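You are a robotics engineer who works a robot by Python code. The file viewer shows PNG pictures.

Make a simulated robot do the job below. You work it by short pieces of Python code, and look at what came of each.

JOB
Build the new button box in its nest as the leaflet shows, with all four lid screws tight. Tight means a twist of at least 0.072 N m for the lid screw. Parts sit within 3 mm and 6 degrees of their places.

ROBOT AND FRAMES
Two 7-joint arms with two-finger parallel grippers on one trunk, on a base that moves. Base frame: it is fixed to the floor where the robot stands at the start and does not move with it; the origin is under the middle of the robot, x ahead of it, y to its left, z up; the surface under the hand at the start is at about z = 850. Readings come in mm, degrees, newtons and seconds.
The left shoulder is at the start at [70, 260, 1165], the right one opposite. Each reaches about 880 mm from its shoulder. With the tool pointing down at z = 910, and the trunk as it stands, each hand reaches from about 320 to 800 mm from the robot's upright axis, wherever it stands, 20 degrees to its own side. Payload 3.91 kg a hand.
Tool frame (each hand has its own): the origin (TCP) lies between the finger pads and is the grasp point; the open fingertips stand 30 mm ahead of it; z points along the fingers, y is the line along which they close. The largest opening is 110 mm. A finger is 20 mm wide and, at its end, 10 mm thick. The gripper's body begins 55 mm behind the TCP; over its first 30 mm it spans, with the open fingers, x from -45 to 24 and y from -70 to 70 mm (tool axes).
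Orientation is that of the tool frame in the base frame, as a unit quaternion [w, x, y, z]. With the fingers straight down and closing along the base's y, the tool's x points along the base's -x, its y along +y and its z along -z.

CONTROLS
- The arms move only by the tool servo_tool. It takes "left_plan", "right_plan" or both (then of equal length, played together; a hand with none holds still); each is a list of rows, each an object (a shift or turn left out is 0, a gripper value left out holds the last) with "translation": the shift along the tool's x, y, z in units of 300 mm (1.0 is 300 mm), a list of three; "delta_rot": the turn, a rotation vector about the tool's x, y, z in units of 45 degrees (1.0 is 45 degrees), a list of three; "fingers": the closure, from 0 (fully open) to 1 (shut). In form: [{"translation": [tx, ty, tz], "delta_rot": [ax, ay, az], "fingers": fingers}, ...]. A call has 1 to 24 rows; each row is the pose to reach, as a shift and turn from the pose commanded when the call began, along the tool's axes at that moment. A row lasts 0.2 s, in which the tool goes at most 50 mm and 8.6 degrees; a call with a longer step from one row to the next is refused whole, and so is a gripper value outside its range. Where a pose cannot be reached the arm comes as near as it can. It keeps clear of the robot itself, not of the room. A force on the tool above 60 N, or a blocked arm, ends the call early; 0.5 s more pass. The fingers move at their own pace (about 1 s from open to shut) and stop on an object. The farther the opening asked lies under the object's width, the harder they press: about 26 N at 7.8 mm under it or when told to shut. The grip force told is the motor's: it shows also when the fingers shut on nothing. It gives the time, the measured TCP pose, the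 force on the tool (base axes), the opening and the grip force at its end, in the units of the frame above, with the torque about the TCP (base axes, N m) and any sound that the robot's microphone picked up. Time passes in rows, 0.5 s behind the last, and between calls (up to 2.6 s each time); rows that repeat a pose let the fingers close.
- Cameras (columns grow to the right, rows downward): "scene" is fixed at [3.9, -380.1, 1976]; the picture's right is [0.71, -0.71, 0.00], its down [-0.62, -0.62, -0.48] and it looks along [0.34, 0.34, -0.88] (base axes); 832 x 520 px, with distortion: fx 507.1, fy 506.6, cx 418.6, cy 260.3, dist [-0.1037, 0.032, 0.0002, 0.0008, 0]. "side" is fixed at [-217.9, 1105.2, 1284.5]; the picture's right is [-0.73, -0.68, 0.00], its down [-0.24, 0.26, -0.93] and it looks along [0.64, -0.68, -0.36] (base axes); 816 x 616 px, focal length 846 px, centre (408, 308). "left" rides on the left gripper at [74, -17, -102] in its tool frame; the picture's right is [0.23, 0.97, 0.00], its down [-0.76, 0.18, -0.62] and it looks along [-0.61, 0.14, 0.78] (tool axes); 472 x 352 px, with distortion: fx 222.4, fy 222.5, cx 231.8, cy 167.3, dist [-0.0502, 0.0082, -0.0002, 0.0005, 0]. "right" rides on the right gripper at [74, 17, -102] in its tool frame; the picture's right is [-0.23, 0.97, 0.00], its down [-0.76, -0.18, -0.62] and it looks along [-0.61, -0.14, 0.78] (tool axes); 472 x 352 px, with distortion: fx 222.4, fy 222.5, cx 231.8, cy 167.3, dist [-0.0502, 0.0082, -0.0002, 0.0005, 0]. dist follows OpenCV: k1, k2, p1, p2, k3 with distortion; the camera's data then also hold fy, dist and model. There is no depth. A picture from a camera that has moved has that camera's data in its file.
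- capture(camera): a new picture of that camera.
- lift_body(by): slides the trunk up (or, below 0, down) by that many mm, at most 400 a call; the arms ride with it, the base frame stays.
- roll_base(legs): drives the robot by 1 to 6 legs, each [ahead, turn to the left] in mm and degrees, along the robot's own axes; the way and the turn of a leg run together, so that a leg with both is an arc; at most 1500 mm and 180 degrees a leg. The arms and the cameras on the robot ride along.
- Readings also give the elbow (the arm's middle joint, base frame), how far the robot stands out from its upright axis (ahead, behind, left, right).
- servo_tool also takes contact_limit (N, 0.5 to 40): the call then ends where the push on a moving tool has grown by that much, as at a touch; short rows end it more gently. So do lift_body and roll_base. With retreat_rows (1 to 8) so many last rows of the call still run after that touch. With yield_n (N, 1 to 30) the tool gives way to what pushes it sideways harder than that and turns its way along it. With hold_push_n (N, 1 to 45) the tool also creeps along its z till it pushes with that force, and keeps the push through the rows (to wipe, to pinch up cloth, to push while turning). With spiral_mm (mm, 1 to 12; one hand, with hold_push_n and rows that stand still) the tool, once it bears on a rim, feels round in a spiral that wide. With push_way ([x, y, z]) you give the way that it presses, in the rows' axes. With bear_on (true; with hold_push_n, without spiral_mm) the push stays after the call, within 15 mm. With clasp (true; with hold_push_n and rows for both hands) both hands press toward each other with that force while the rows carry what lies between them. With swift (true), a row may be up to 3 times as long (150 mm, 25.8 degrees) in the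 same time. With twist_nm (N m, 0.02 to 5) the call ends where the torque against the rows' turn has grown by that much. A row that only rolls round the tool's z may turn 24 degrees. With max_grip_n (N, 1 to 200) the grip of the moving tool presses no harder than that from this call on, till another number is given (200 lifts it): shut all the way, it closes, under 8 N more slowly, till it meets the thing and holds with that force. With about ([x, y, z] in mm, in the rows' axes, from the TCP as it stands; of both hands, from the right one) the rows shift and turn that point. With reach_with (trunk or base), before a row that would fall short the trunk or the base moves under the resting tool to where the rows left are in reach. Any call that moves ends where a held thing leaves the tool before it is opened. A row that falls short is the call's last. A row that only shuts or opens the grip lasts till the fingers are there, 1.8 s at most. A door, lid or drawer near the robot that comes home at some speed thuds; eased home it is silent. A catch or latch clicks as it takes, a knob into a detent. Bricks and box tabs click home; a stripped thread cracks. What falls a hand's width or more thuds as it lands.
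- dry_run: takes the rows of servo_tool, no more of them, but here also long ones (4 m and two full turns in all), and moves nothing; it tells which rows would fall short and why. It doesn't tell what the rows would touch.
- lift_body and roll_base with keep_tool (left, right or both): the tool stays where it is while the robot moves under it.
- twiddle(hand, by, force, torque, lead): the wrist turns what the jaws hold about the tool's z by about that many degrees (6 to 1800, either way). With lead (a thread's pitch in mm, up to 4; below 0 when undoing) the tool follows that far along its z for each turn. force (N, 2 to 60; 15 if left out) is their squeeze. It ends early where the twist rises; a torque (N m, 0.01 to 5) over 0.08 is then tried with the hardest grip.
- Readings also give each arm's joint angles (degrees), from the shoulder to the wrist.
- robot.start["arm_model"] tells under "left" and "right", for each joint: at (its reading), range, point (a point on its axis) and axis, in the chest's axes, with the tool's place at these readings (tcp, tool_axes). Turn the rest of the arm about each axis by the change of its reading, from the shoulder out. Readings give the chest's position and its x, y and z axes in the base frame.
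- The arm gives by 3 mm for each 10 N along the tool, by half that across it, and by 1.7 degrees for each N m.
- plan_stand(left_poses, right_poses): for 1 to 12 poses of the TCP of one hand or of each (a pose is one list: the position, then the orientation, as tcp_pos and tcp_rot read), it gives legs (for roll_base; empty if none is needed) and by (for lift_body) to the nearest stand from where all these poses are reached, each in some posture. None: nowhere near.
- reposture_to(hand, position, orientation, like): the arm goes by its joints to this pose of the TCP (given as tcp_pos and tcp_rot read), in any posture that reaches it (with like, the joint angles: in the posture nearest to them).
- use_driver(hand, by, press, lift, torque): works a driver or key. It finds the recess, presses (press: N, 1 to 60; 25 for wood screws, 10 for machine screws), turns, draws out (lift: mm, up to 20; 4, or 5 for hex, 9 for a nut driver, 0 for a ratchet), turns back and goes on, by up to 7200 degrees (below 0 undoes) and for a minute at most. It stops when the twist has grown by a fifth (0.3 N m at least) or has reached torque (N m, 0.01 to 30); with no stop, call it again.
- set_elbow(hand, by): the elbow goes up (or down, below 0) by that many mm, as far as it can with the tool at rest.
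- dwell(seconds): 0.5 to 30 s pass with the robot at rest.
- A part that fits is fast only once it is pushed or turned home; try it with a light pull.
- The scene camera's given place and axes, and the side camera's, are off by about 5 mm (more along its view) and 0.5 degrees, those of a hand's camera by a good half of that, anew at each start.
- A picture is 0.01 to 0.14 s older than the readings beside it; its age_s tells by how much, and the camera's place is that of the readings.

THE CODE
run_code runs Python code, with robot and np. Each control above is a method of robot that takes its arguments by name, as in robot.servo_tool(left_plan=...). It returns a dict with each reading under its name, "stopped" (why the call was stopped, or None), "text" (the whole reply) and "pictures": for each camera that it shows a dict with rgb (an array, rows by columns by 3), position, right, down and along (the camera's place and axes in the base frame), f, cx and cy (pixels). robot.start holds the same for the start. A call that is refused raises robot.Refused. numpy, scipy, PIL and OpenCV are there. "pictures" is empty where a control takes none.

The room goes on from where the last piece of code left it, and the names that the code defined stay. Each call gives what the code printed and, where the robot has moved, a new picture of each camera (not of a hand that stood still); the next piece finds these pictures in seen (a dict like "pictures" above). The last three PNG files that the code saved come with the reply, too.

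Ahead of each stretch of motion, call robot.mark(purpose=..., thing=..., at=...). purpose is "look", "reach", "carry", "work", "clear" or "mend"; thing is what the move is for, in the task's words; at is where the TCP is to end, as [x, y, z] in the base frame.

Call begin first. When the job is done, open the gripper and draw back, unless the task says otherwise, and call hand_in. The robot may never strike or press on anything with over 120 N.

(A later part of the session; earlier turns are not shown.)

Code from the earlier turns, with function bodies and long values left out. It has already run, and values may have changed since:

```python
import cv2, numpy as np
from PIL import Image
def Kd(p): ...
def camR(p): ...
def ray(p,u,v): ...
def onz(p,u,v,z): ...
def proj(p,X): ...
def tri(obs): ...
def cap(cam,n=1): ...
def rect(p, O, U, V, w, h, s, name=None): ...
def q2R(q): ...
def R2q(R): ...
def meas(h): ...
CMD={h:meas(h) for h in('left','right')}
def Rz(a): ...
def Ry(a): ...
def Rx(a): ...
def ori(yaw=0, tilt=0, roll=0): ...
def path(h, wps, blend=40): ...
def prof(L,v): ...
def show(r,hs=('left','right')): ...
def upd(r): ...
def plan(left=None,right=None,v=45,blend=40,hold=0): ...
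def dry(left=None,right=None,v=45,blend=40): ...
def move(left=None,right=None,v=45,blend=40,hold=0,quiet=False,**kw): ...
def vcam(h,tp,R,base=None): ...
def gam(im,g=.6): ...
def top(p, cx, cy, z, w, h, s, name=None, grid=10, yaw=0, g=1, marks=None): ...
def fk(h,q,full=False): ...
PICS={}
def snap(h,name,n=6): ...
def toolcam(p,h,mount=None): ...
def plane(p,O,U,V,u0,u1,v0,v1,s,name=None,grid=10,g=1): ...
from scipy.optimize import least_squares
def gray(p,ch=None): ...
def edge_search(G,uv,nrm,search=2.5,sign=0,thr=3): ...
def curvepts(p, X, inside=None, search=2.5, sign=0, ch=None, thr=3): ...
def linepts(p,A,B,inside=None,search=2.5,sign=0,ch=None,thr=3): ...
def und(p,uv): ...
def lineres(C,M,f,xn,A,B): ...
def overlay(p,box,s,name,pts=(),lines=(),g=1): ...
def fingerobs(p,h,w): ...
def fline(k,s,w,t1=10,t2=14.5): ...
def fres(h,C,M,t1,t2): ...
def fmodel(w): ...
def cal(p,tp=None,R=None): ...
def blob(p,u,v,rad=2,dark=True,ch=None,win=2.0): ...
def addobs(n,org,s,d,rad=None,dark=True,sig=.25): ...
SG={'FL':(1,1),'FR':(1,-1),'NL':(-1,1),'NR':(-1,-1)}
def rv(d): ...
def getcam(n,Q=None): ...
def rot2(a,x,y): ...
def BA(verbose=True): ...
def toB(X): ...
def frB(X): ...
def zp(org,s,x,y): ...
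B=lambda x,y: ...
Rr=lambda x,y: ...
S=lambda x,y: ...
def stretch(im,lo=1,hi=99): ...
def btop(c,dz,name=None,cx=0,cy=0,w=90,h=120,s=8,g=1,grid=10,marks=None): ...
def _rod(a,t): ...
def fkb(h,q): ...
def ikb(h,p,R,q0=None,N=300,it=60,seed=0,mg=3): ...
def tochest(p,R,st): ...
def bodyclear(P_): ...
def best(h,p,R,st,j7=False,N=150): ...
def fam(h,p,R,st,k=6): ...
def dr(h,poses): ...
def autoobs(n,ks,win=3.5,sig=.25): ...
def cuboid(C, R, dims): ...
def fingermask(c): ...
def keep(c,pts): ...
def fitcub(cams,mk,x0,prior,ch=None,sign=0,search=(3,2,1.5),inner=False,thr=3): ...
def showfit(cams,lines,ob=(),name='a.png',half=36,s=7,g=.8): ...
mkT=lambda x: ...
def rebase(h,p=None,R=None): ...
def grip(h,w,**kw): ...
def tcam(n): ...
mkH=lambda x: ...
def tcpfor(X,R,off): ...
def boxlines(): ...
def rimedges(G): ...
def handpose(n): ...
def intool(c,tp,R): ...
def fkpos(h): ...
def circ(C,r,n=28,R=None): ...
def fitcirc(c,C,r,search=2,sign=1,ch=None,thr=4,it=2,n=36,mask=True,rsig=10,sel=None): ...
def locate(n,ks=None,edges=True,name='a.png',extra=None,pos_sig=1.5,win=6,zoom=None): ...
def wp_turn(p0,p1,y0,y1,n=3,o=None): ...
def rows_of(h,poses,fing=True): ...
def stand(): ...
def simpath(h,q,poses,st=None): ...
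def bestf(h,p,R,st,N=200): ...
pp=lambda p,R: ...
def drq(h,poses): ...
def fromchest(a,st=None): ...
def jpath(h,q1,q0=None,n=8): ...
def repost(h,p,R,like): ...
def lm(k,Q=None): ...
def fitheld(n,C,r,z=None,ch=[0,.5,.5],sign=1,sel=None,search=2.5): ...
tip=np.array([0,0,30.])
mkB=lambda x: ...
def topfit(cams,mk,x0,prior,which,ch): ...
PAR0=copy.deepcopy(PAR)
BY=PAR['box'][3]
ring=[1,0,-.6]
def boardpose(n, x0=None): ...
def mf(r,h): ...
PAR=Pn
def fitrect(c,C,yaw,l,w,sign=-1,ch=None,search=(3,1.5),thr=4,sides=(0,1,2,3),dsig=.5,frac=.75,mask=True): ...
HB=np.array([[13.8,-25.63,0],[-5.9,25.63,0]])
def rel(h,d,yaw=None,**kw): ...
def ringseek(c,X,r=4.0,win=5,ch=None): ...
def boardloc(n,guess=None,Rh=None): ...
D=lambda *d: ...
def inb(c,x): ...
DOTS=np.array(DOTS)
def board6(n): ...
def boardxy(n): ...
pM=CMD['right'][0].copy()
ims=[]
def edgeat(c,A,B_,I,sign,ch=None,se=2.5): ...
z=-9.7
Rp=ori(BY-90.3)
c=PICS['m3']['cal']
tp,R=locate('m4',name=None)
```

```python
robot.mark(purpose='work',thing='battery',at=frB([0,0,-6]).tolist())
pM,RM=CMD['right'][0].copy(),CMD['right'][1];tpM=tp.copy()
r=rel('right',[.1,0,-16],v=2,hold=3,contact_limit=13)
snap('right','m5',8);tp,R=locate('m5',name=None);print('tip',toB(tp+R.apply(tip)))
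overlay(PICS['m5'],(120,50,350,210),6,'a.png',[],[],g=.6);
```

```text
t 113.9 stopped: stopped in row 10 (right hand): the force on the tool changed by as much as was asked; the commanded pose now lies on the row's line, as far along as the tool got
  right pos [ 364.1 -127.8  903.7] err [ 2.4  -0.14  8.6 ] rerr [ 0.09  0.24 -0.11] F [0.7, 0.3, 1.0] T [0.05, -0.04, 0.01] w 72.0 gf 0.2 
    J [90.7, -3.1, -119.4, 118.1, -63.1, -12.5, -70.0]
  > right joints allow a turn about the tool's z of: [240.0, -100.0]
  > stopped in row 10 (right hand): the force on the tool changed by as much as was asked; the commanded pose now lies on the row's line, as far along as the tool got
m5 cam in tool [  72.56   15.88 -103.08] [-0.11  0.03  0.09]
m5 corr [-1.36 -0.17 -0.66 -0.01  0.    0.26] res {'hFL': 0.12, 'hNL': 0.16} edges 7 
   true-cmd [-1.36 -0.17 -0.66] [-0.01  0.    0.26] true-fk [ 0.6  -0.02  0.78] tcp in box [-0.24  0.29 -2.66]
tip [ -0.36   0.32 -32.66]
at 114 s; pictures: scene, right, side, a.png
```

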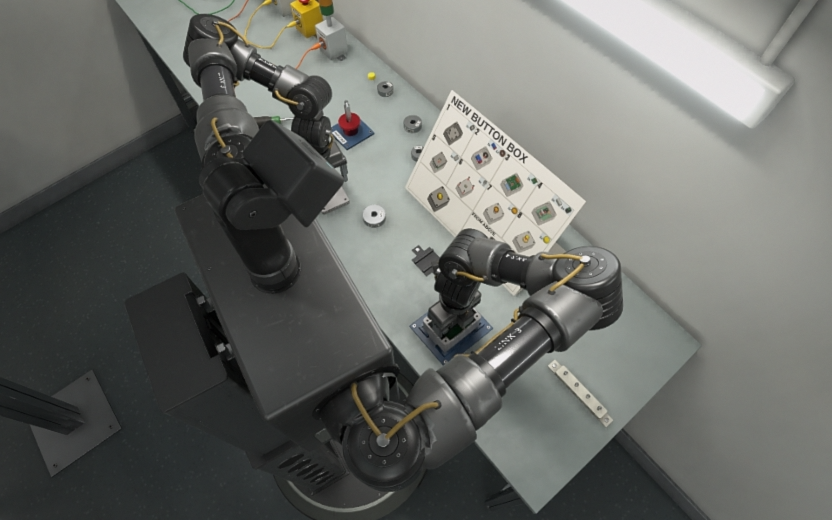

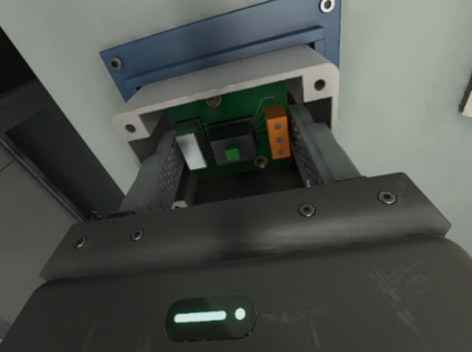

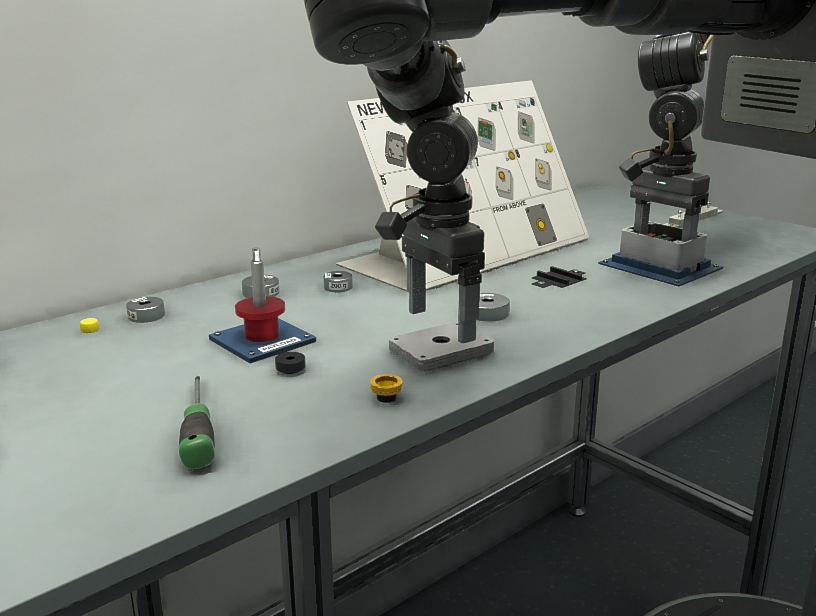

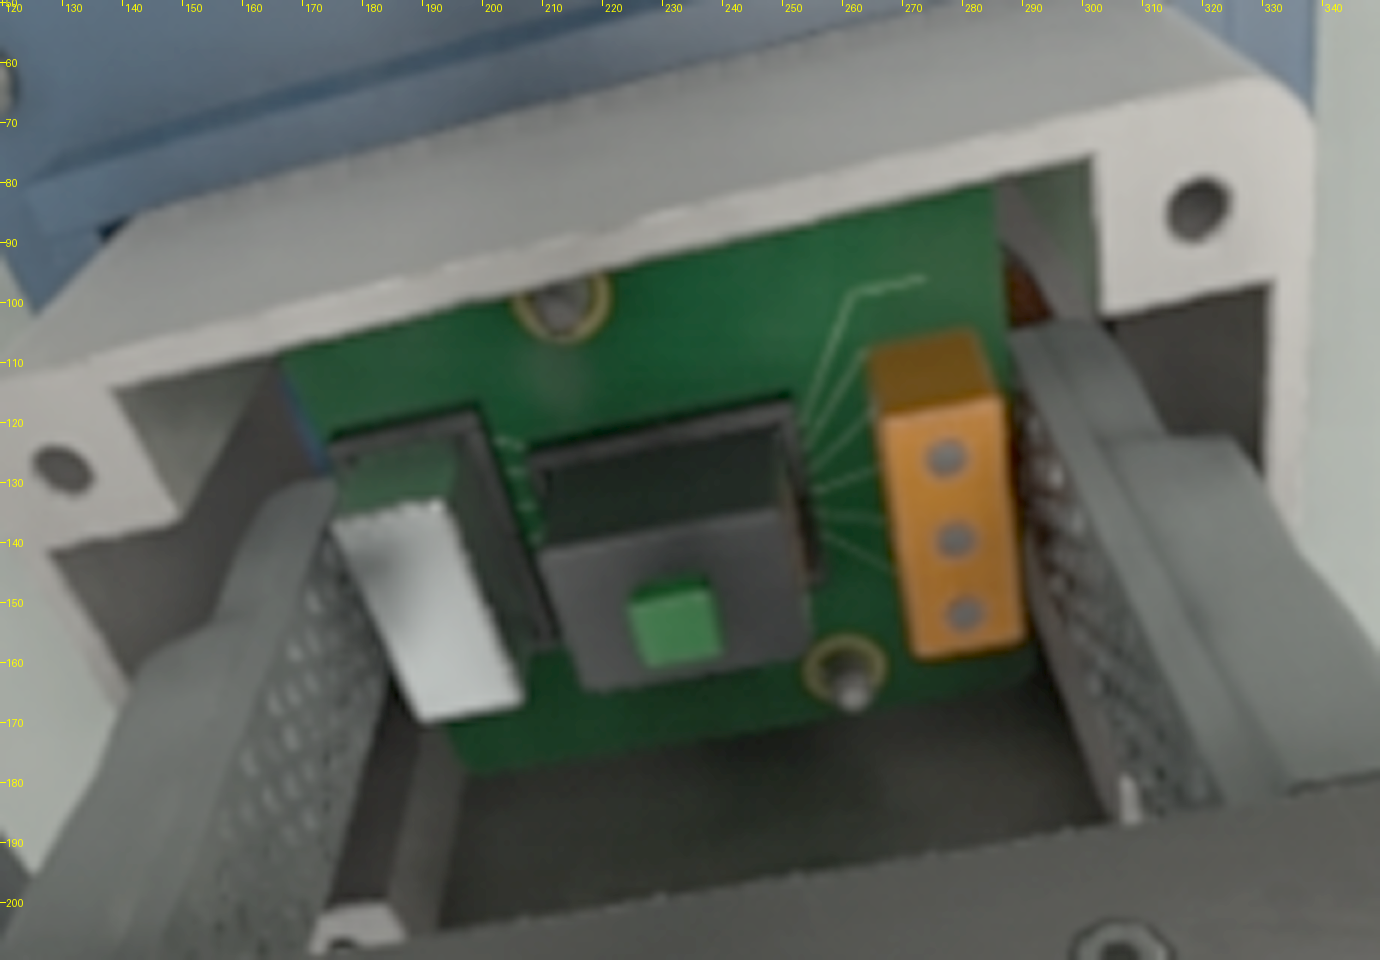

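```python
rebase('right',tp,RM);p5=tp.copy()
r=rel('right',[0,0,-2.6],v=1.5,hold=3)
Ts=[r['right_torque']];Fs=[mf(r,'right')]
snap('right','m6',6);tp,R=locate('m6',name=None);print('tip',toB(tp+R.apply(tip)))
F=Rz(-BY).apply(np.mean(Fs,0));T=Rz(-BY).apply(np.mean(Ts,0));print(F,T,'x',-T[1]/F[2]*1000,'y',T[0]/F[2]*1000)
```

```text
t 115.0 stopped: None
  right pos [ 364.2 -128.   903.3] err [ 1.46 -0.03  2.86] rerr [-0.04  0.73 -0.11] F [0.1, -0.4, 8.0] T [0.09, 0.32, 0.02] w 71.9 gf 0.1 
    J [90.6, -3.0, -119.4, 117.7, -63.0, -12.1, -70.5]
  > left_mean force: [-0.17, 0.3, 0.42]
  > right_mean force: [0.38, -0.7, 8.49]
  > right joints allow a turn about the tool's z of: [240.0, -100.0]
m6 cam in tool [  72.34   17.02 -102.78] [-0.2   0.06  0.02]
m6 corr [-1.26 -0.16 -0.66 -0.01 -0.    0.26] res {'hFL': 0.13, 'hNL': 0.13} edges 7 
   true-cmd [ 0.2  -0.19  2.2 ] [-0.06  0.73  0.15] true-fk [ 0.35 -0.01  0.86] tcp in box [-0.02  0.12 -3.06]
tip [ -0.4    0.06 -33.06]
[ 0.45 -0.66  8.49] [0.06 0.33 0.02] x -38.54810500332389 y 6.8600540632320595
at 115 s; pictures: scene, side
```

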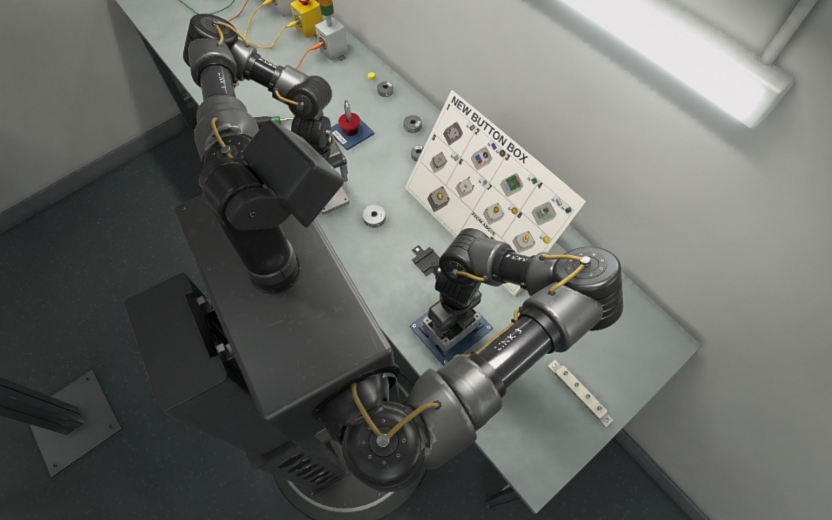

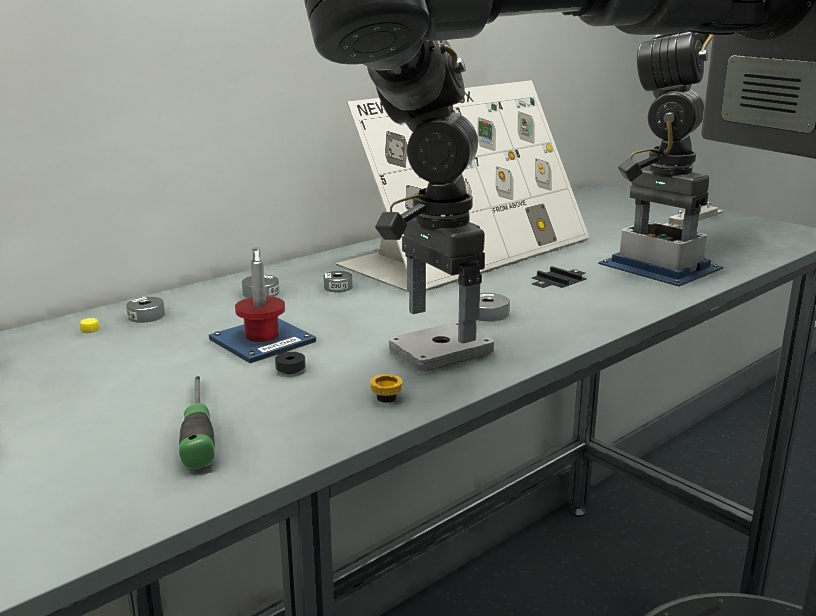

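```python
Pn=PAR;BYn=BY;PAR=PAR0;BY=PAR['box'][3]
ims=[]
for n in('c7','c3','c4','c5','c6'):
    c=PICS[n]['cal'];cp=toB(c['position']);print(n,cp,'slope',(cp[0]+28)/(cp[2]+35))
    ims.append(np.vstack([btop(c,z,cx=-22,w=50,h=56,s=6,g=.7,grid=5) for z in(-36,-32.7)]))
Image.fromarray(np.hstack(ims)).save('a.png')
ims=[]
for n in('b2','b1','g1','g2','R0'):
    c=getcam(n);ims.append(np.vstack([top(c,275.5,-311.5,z,56,44,5.5,yaw=9.9,g=.7,grid=5) for z in(862,865.5)]))
Image.fromarray(np.hstack(ims)).save('b.png')
overlay(PICS['sd2'],(700,222,780,262),16,'c.png')
PAR=Pn;BY=BYn
```

```text
c7 [101.17  20.98 168.36] slope 0.6351844288814918
c3 [103.87  20.8  149.98] slope 0.7128910003895723
c4 [ 98.06  19.85 111.54] slope 0.8602456573090257
c5 [101.08  20.14 105.79] slope 0.9167808595251605
c6 [101.36  19.54  84.81] slope 1.0796575682949348
at 115 s; pictures: a.png, b.png, c.png
```

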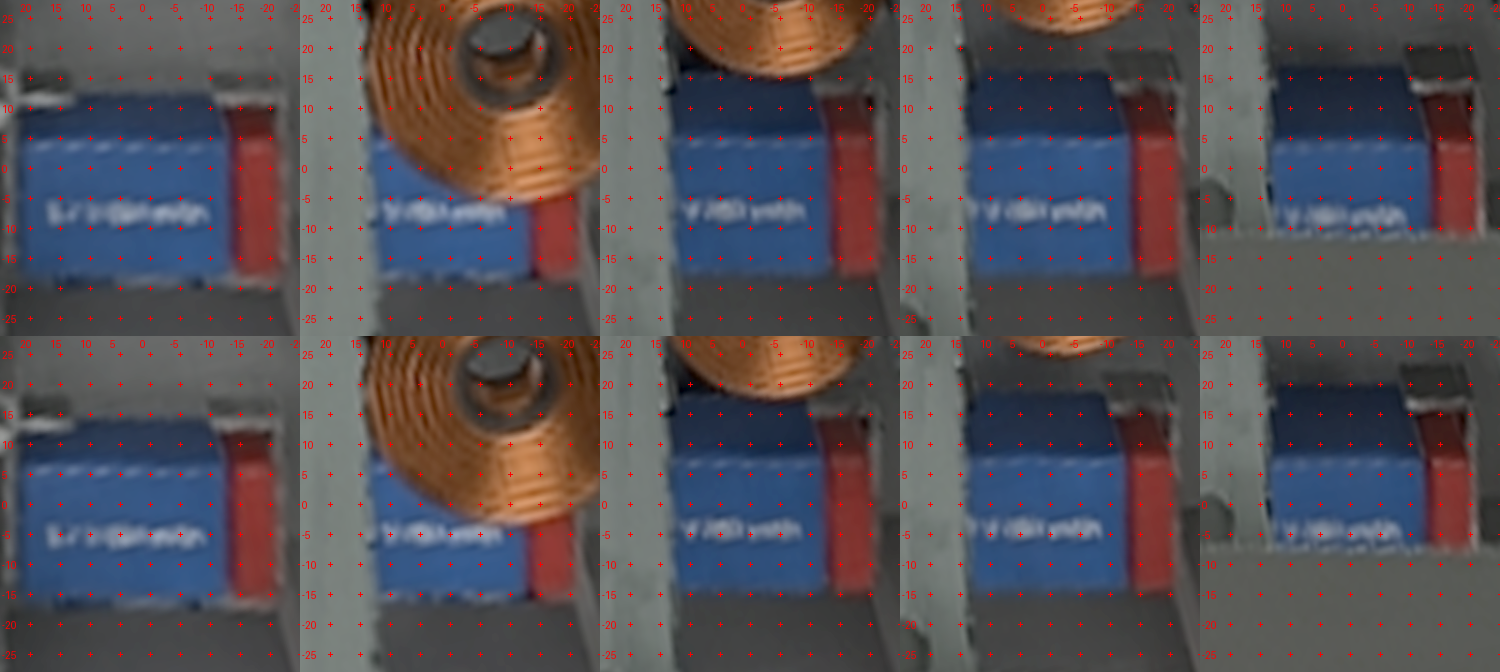

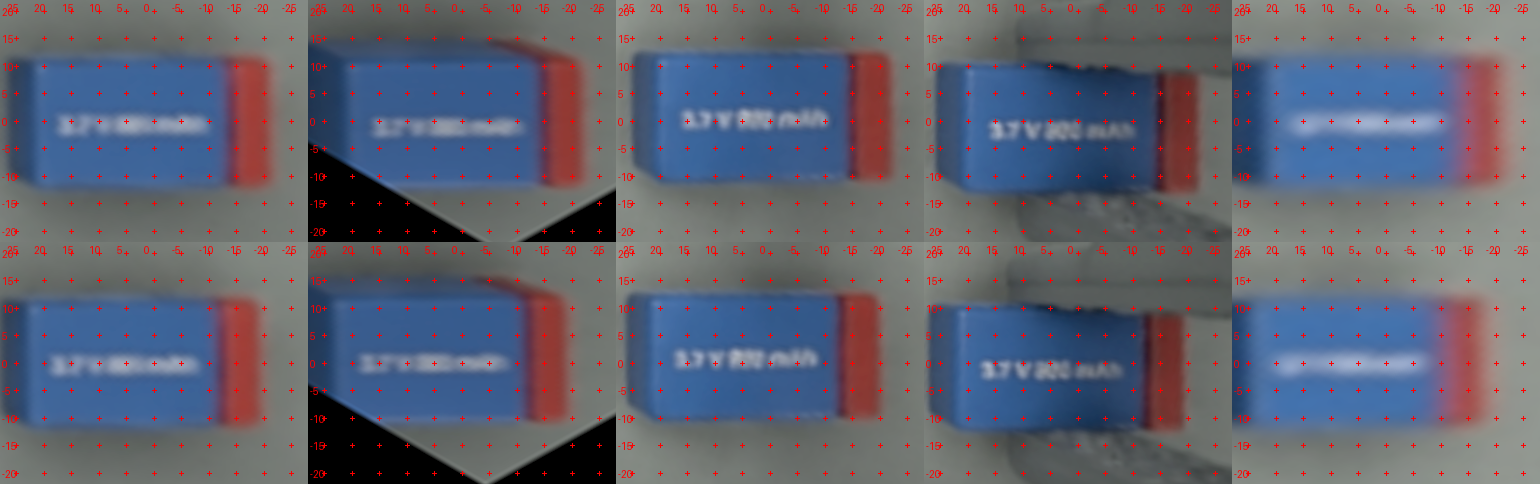

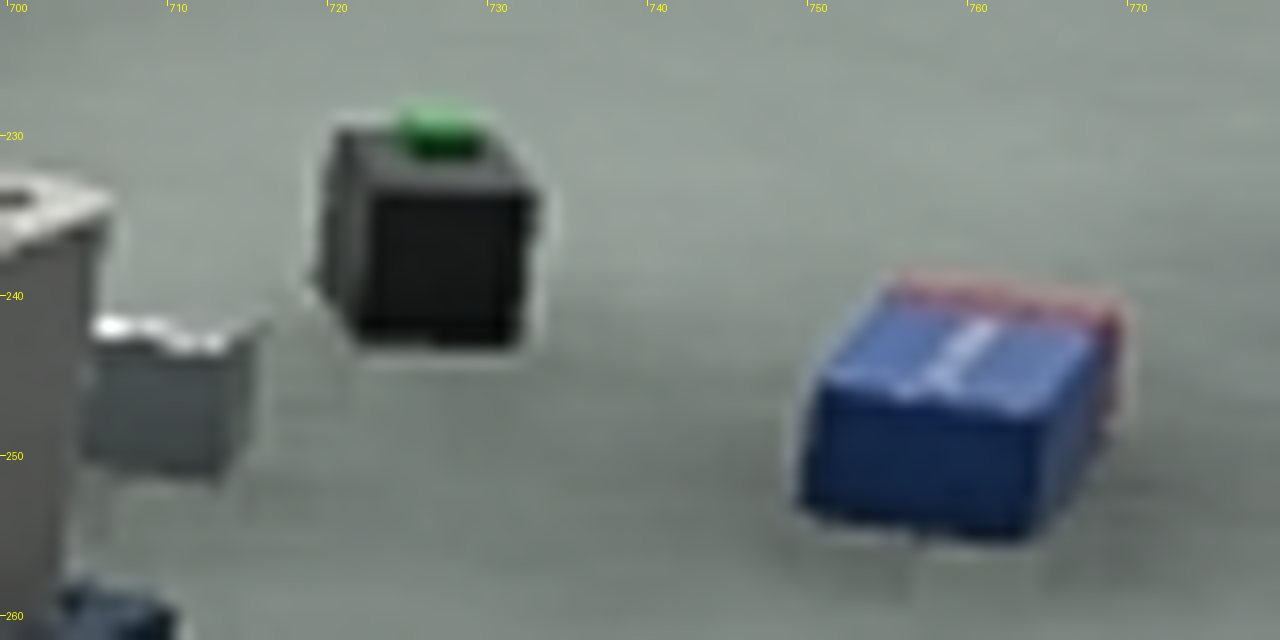

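```python
for i in range(4):
    r=upd(robot.dwell(seconds=.5));Ts.append(r['right_torque']);Fs.append(mf(r,'right'))
print(r['text'][-400:]);print(np.array(Ts),np.array(Fs))
F=Rz(-BY).apply(np.mean(Fs,0));T=Rz(-BY).apply(np.mean(Ts,0));print(F,T,'x if tip',-(T[1]+.03*F[0])/F[2]*1000,'x if step',-T[1]/F[2]*1000,'y',T[0]/F[2]*1000)
c=PICS['m6']['cal'];tp,R=handpose('m6')
overlay(c,(115,95,215,205),9,'a.png',[],[e[:2] for e in cuboid(frB([-28,0,-51]),Rz(BY),[23.6,43.4,15.8])[0]]+[tp+R.apply(l) for l in fmodel(72)],g=.55)
Image.fromarray(np.hstack([btop(PICS[n]['cal'],-35.2,cx=-36,w=56,h=30,s=9,g=.55,grid=5) for n in('bd10','m0','m6')])).save('b.png')
```

```text
_width: 71.9
right_finger_force: 0.0
right_joint angles: [90.6, -3.0, -119.4, 117.7, -63.0, -12.1, -70.5]
right_elbow: [421.2, -326.5, 1276.4]
trunk travel left (down, up): [-798.0, 142.0]
robot x, y, heading: [42.4, -11.8, -14.3]
stands out: [516.0, 284.0, 707.0, 324.0]
chest position: [41.3, -10.7, 1287.4]
chest axes: [[0.9691, -0.2466, 0.0002], [0.2466, 0.9691, -0.0002], [-0.0001, 0.0003, 1.0]]
[[0.09 0.32 0.02]
 [0.03 0.3  0.02]
 [0.04 0.31 0.02]
 [0.05 0.28 0.02]
 [0.02 0.27 0.02]] [[ 0.38 -0.7   8.49]
 [ 0.58 -0.82  8.62]
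 [ 0.97 -1.19  8.45]
 [ 0.49 -0.5   8.47]
 [ 0.27 -1.21  8.27]]
[ 0.62 -0.83  8.46] [0.02 0.3  0.02] x if tip -37.5579182571014 x if step -35.35240890640988 y 1.9861270130475508
at 117 s; pictures: scene, side, a.png, b.png
```

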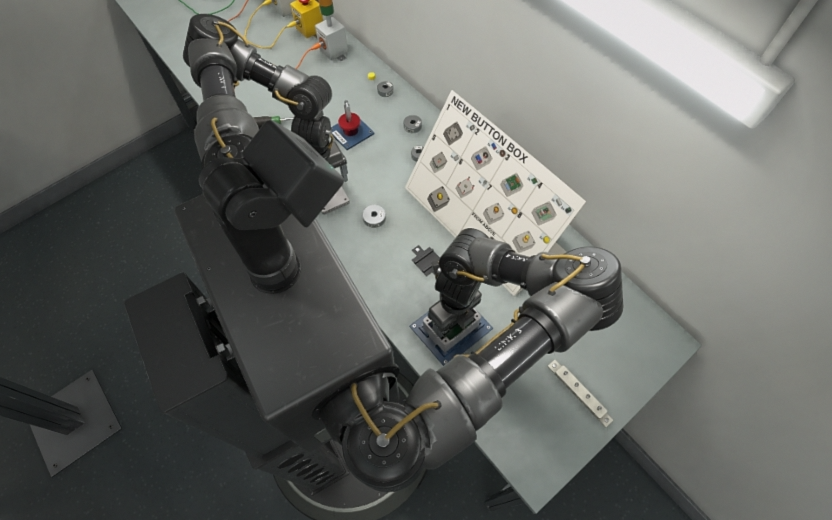

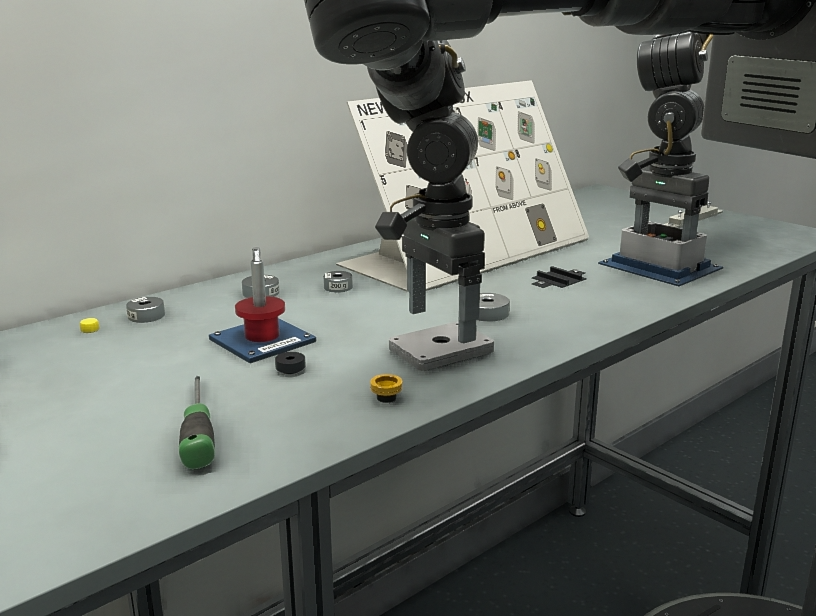

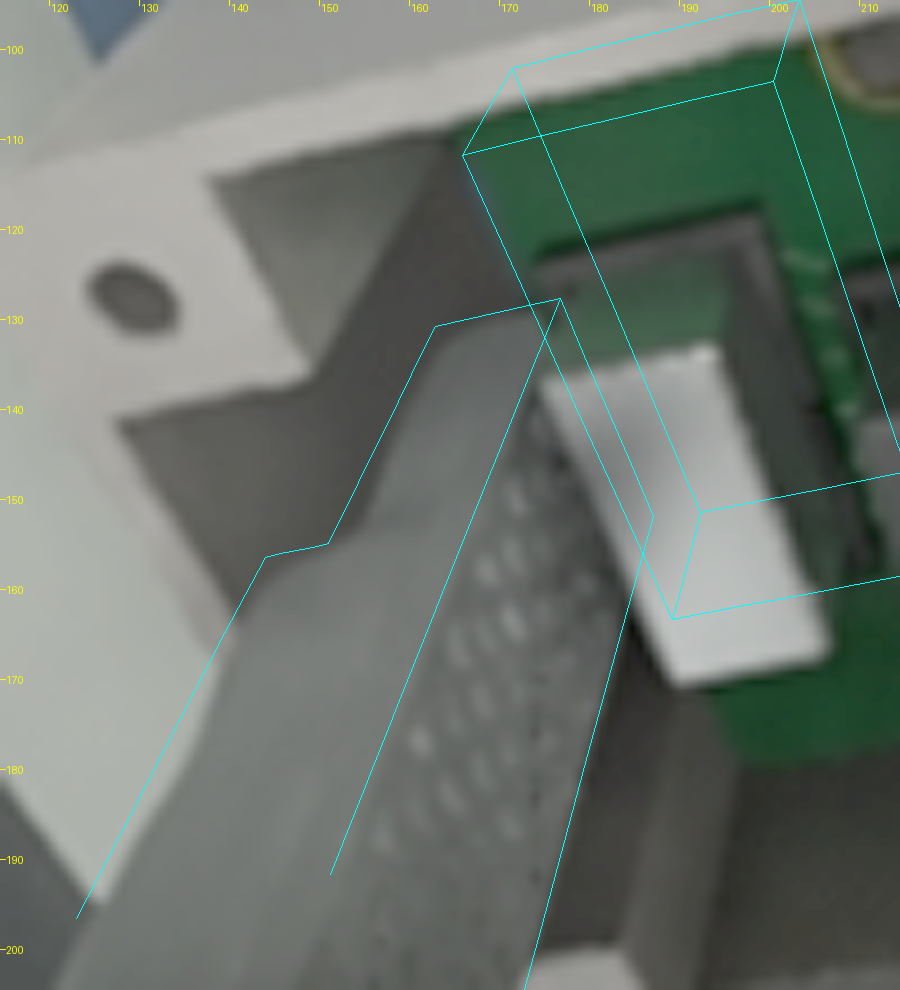

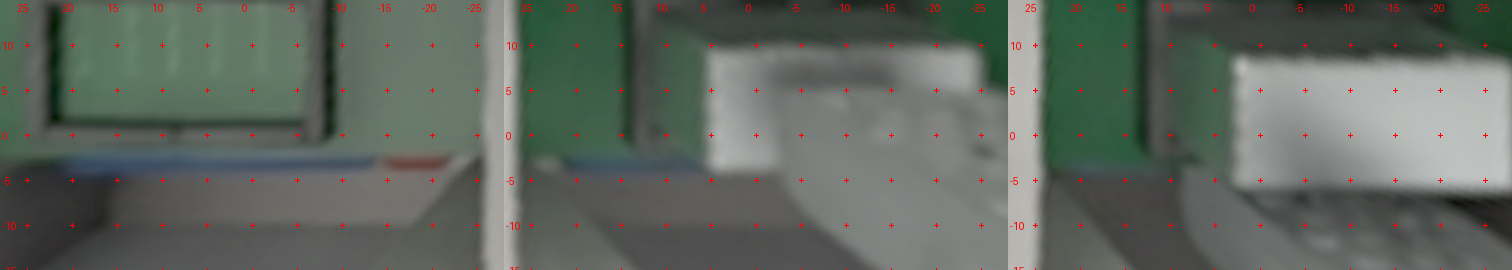

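```python
robot.mark(purpose='clear',thing='battery',at=frB([0,0,55]).tolist())
r=move(right=[(p5+[0,0,10],RM),(p5+[0,0,22],RM)],v=5,quiet=True)
r=move(right=[(p5+[0,0,60],RM)],v=25)
snap('right','m7',10);tp,R=locate('m7',name=None);O,Rm,tp,R=board6('m7')
overlay(PICS['m7'],(150,40,320,180),6,'a.png',[],[],g=.6)
Pn=PAR;PAR=PAR0
Image.fromarray(np.vstack([top(getcam(n),456,-440,868,190,60,7,g=.7) for n in('scB','b1','g2')])).save('b.png')
overlay(PICS['sd2'],(660,195,730,230),18,'c.png');PAR=Pn
```

```text
t 119.5 stopped: None
  right pos [ 361.3 -127.8  963.8] err [-1.44  0.17  0.76] rerr [ 0.    0.   -0.27] F [-0.5, 0.2, -0.2] T [0.0, -0.01, 0.01] w 71.9 gf 0.0 
    J [98.0, -2.1, -113.5, 124.2, -65.6, -6.3, -64.6]
  > right joints allow a turn about the tool's z of: [230.0, -110.0]
m7 cam in tool [  74.43   17.3  -103.1 ] [ 0.06 -0.08 -0.11]
m7 corr [-0.1   0.22 -0.68 -0.02  0.01  0.49] res {'hFL': 0.06, 'hNL': 0.22, 'hNR': 0.33} edges 10 
   true-cmd [-1.54  0.38  0.08] [-0.02  0.01  0.23] true-fk [ 0.19 -0.03  0.7 ] tcp in box [-1.81  0.53 57.42]
m7 board in box [ -0.07   0.53 -26.19] 0.21 tcp in board [-1.74 -0.   83.61]
  tilt [ 0.05 -0.15 -0.06] rms 0.13 origin in box [ -0.04   0.74 -25.6 ]
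at 120 s; pictures: scene, right, side, a.png, b.png, c.png
```

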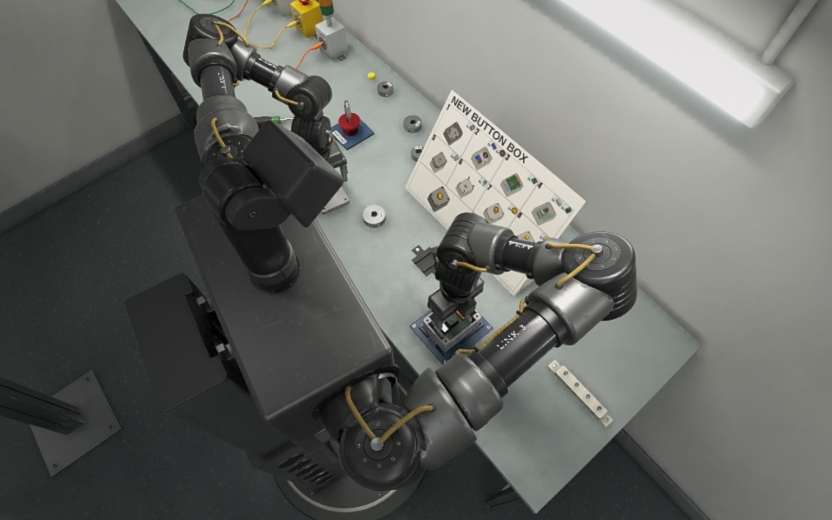

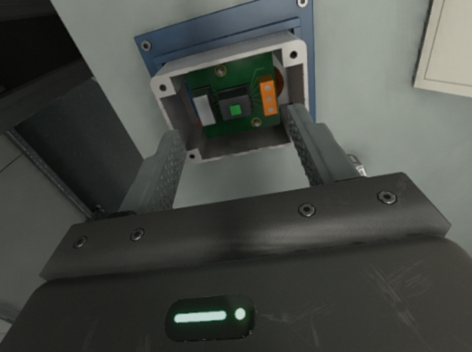

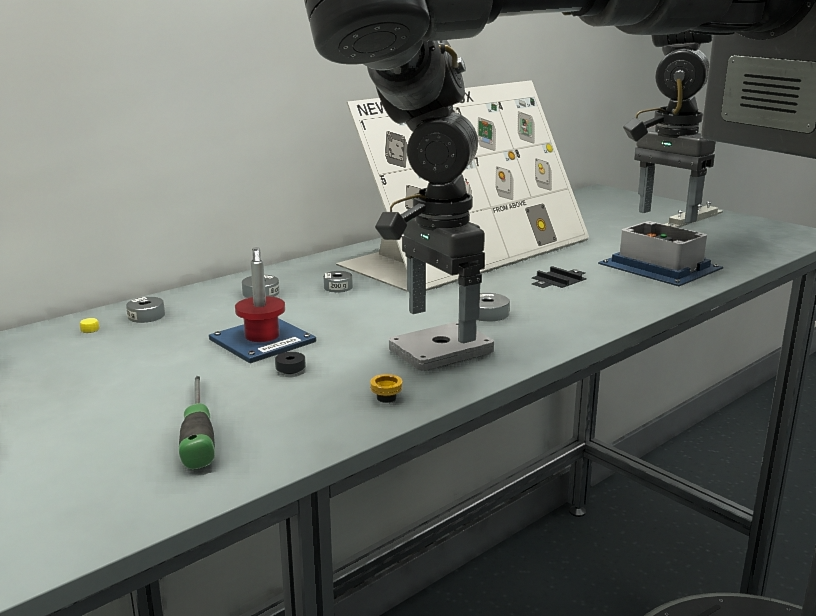

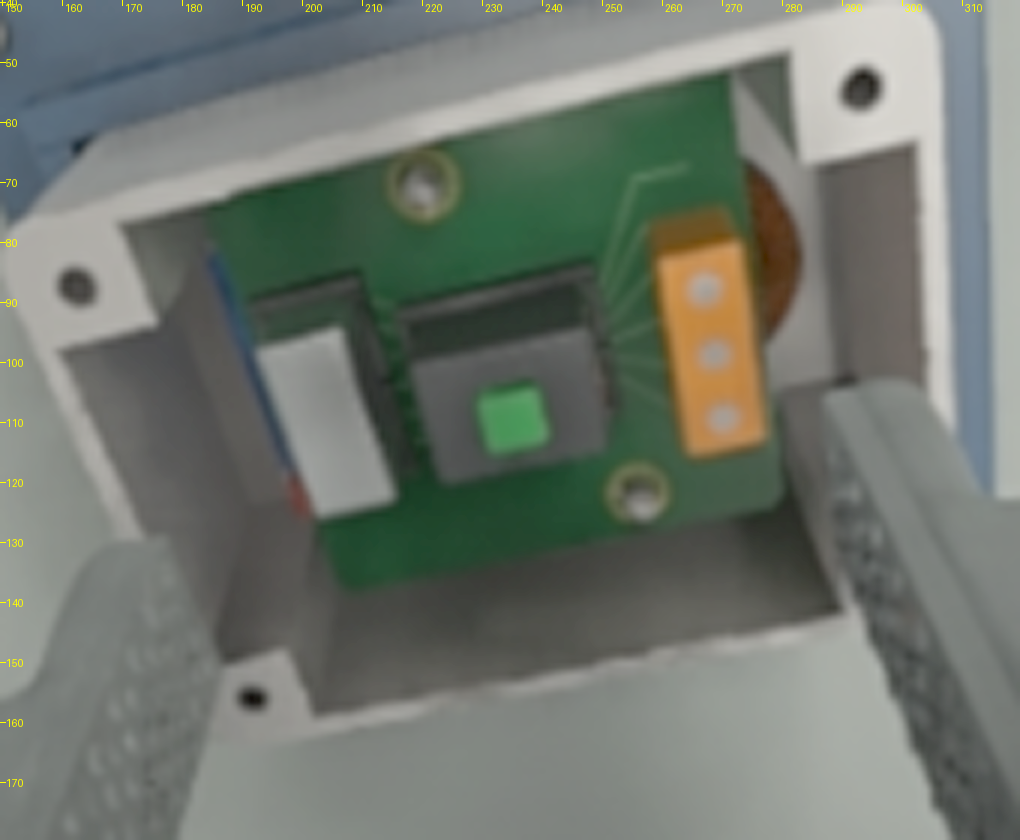

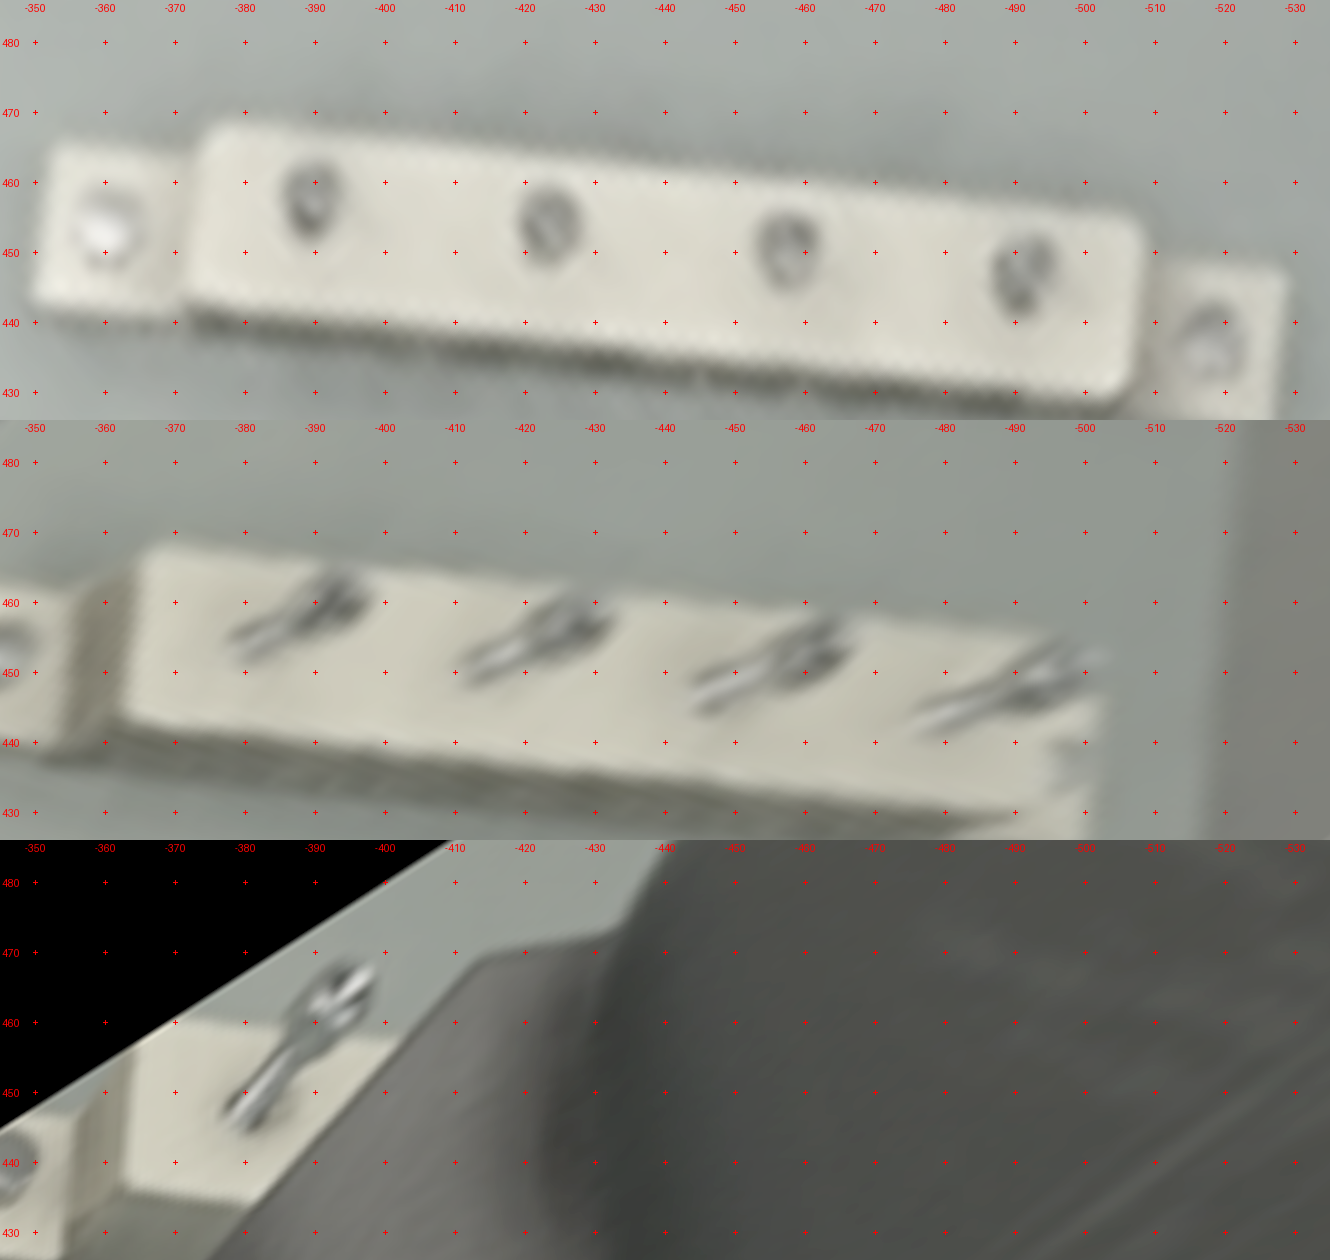

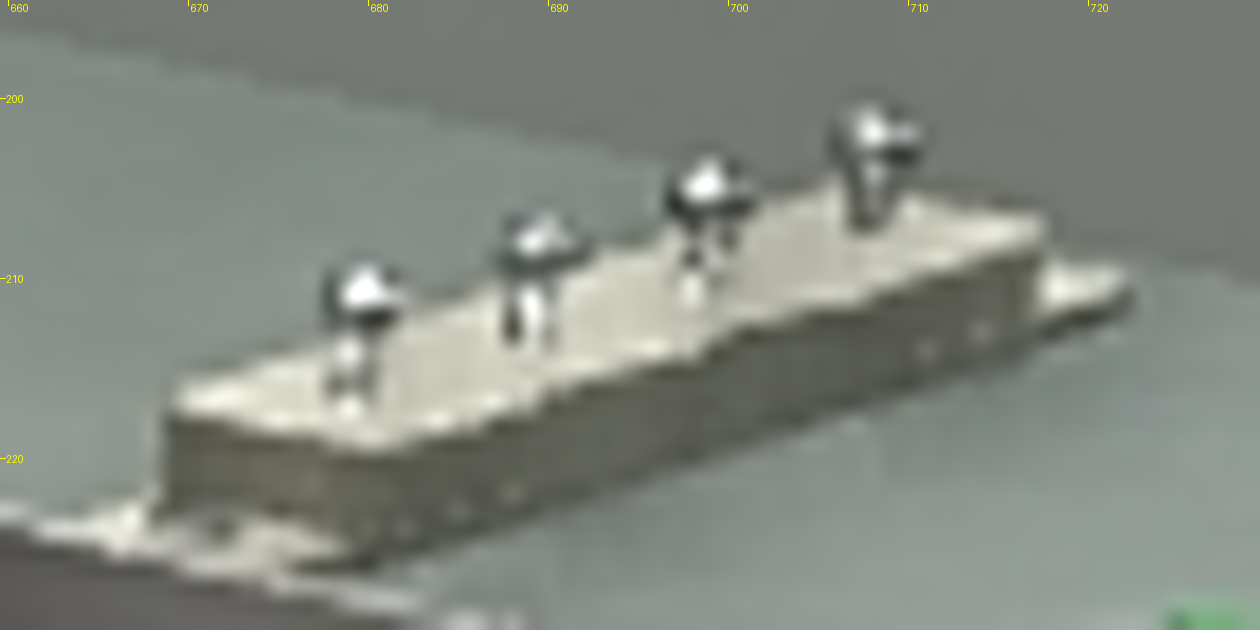

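```python
for n in('m0','m2','m3','m5','m6','m7'):
    c=PICS[n]['cal'];print(n,toB(onz(c,*blob(c,*proj(c,frB(DOTS[0]+[0,0,-25.6]))[0],3.2,False,[0,0,1],win=4),frB([0,0,-9.6])[2])) if n!='m0' else '',toB(fitcirc(c,ringseek(c,frB(HB[0]+[0,0,-25.6])),4.92,1.2,-1,ch=ring,rsig=.05,thr=3)[0]))
LH=np.array([[s[0]*PAR['ab'][0],s[1]*PAR['ab'][1],0] for s in SG.values()])
def lidloc(c,x0,use=range(4),win=7,centre=True,free=False,rad=2.7):
    x=np.r_[np.array(x0,float),0,0][:6];M=camR(c);mkR=lambda x:Rz(x[3])*rv([x[4],x[5],0])
    for it in range(2):
        ob=[];fm=fingermask(c)
        for i in use:
            X=x[:3]+mkR(x).apply(LH[i]);u,v=proj(c,X)[0]
            if not(6<u<466 and 6<v<(228-u*.15 if c['hand']=='right' else 165+u*.15)) or fm[int(v),int(u)]: continue
            uv=blob(c,u,v,rad*222/((X-c['position'])@c['along']),win=win);f_=fitcirc(c,onz(c,*uv,X[2]),rad,thr=6,mask=False);ob.append((LH[i],proj(c,f_[0])[0],f_[1]))
        if centre and it:
            f_=fitcirc(c,x[:3],10.8,2.5,1,thr=6,n=60)
            if f_ and len(f_[2])>30: ob.append((np.zeros(3),proj(c,f_[0])[0],f_[1]))
        XX=np.array([o[0] for o in ob]);xy=und(c,[o[1] for o in ob])[:,:2]
        def f(x): Y=(x[:3]+mkR(x).apply(XX)-c['position'])@M;return np.r_[((Y[:,:2]/Y[:,2:]-xy)*222/.2).ravel(),x[4:]/(5 if free else .15)]
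        s=least_squares(f,x);x=s.x
    print(' lid',x,'n',len(ob),'rms px',(s.fun[:-2].std()*.2).round(2),'radii',np.round([o[2] for o in ob],2));return x,mkR(x)
xl,_=lidloc(getcam('ld0'),[406.5,367.6,864.7,74]);print(PICS['ld0']['tcp'])
rebase('right',tp,R);rebase('left',PICS['ld0']['tcp'],CMD['left'][1])
robot.mark(purpose='reach',thing='lid',at=[xl[0],xl[1],xl[2]+21])
r=move(right=[([420,-300,965],ori(-96),30),([457.5,-389.5,940],ori(-96),20),([457.5,-389.5,914],ori(-96),20)],left=[([xl[0],xl[1],xl[2]+21],ori(xl[3]-180))],v=40,hold=1)
r=grip('left',0,max_grip_n=200)
snap('left','ld1',8);snap('right','k0',10)
xlt,Rlt=lidloc(tcam('ld1'),[0,0,21,0],free=True)
```

```text
m0  [ 13.5  -24.24 -25.6 ]
m2 [26.81 10.18 -9.6 ] [ 13.41 -24.48 -25.6 ]
m3 [26.93 10.26 -9.6 ] [ 13.62 -24.11 -25.6 ]
m5 [26.78  9.54 -9.6 ] [ 13.43 -24.49 -25.6 ]
m6 [26.98 10.01 -9.6 ] [ 13.41 -24.53 -25.6 ]
m7 [26.97  9.74 -9.6 ] [ 13.82 -24.74 -25.6 ]
 lid [405.81 366.64 863.81  73.97   0.02  -0.01] n 5 rms px 0.06 radii [ 3.05  3.11  2.95  2.87 11.34]
[405.9 369.2 915.5]
t 122.2 stopped: None
  left pos [404.1 368.6 885. ] err [-1.71  1.96  0.19] rerr [ 0.02  0.16 -0.07] F [-0.7, -0.9, -0.4] T [-0.01, 0.01, -0.05] w 100.1 gf 0.1 
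    J [86.8, 81.8, -124.9, 131.4, -59.9, -24.4, 41.2]
  right pos [ 458.8 -389.8  916.7] err [ 1.3 -0.3  2.7] rerr [ 0.01  0.16 -0.32] F [-0.6, 0.0, -0.7] T [0.0, 0.01, 0.0] w 19.6 gf 0.0 
    J [94.7, 33.0, -121.9, 103.0, -60.5, -2.3, -119.8]
  > left joints allow a turn about the tool's z of: [210.0, -130.0]
  > right joints allow a turn about the tool's z of: [290.0, -60.0]
t 123.3 stopped: None
  left pos [404.4 368.5 885. ] err [-1.41  1.86  0.19] rerr [ 0.02  0.16 -0.07] F [-0.1, -0.5, -0.1] T [0.01, 0.0, -0.01] w 79.3 gf 25.5 
    J [86.7, 81.8, -124.9, 131.3, -59.8, -24.4, 41.1]
  > left_mean force: [-0.44, -0.14, 0.16]
  > right_mean force: [-0.1, -0.13, -0.01]
  > left joints allow a turn about the tool's z of: [210.0, -130.0]
ld1 cam in tool [  72.43  -16.42 -102.88] [-0.14 -0.22  0.11]
k0 cam in tool [  72.41   17.74 -102.16] [-0.04 -0.01  0.13]
 lid [ 0.3   0.21 20.5  -0.08  0.01  0.12] n 5 rms px 0.08 radii [ 3.04  3.01  2.95  2.91 11.36]
at 123 s; pictures: scene, right, left, side
```

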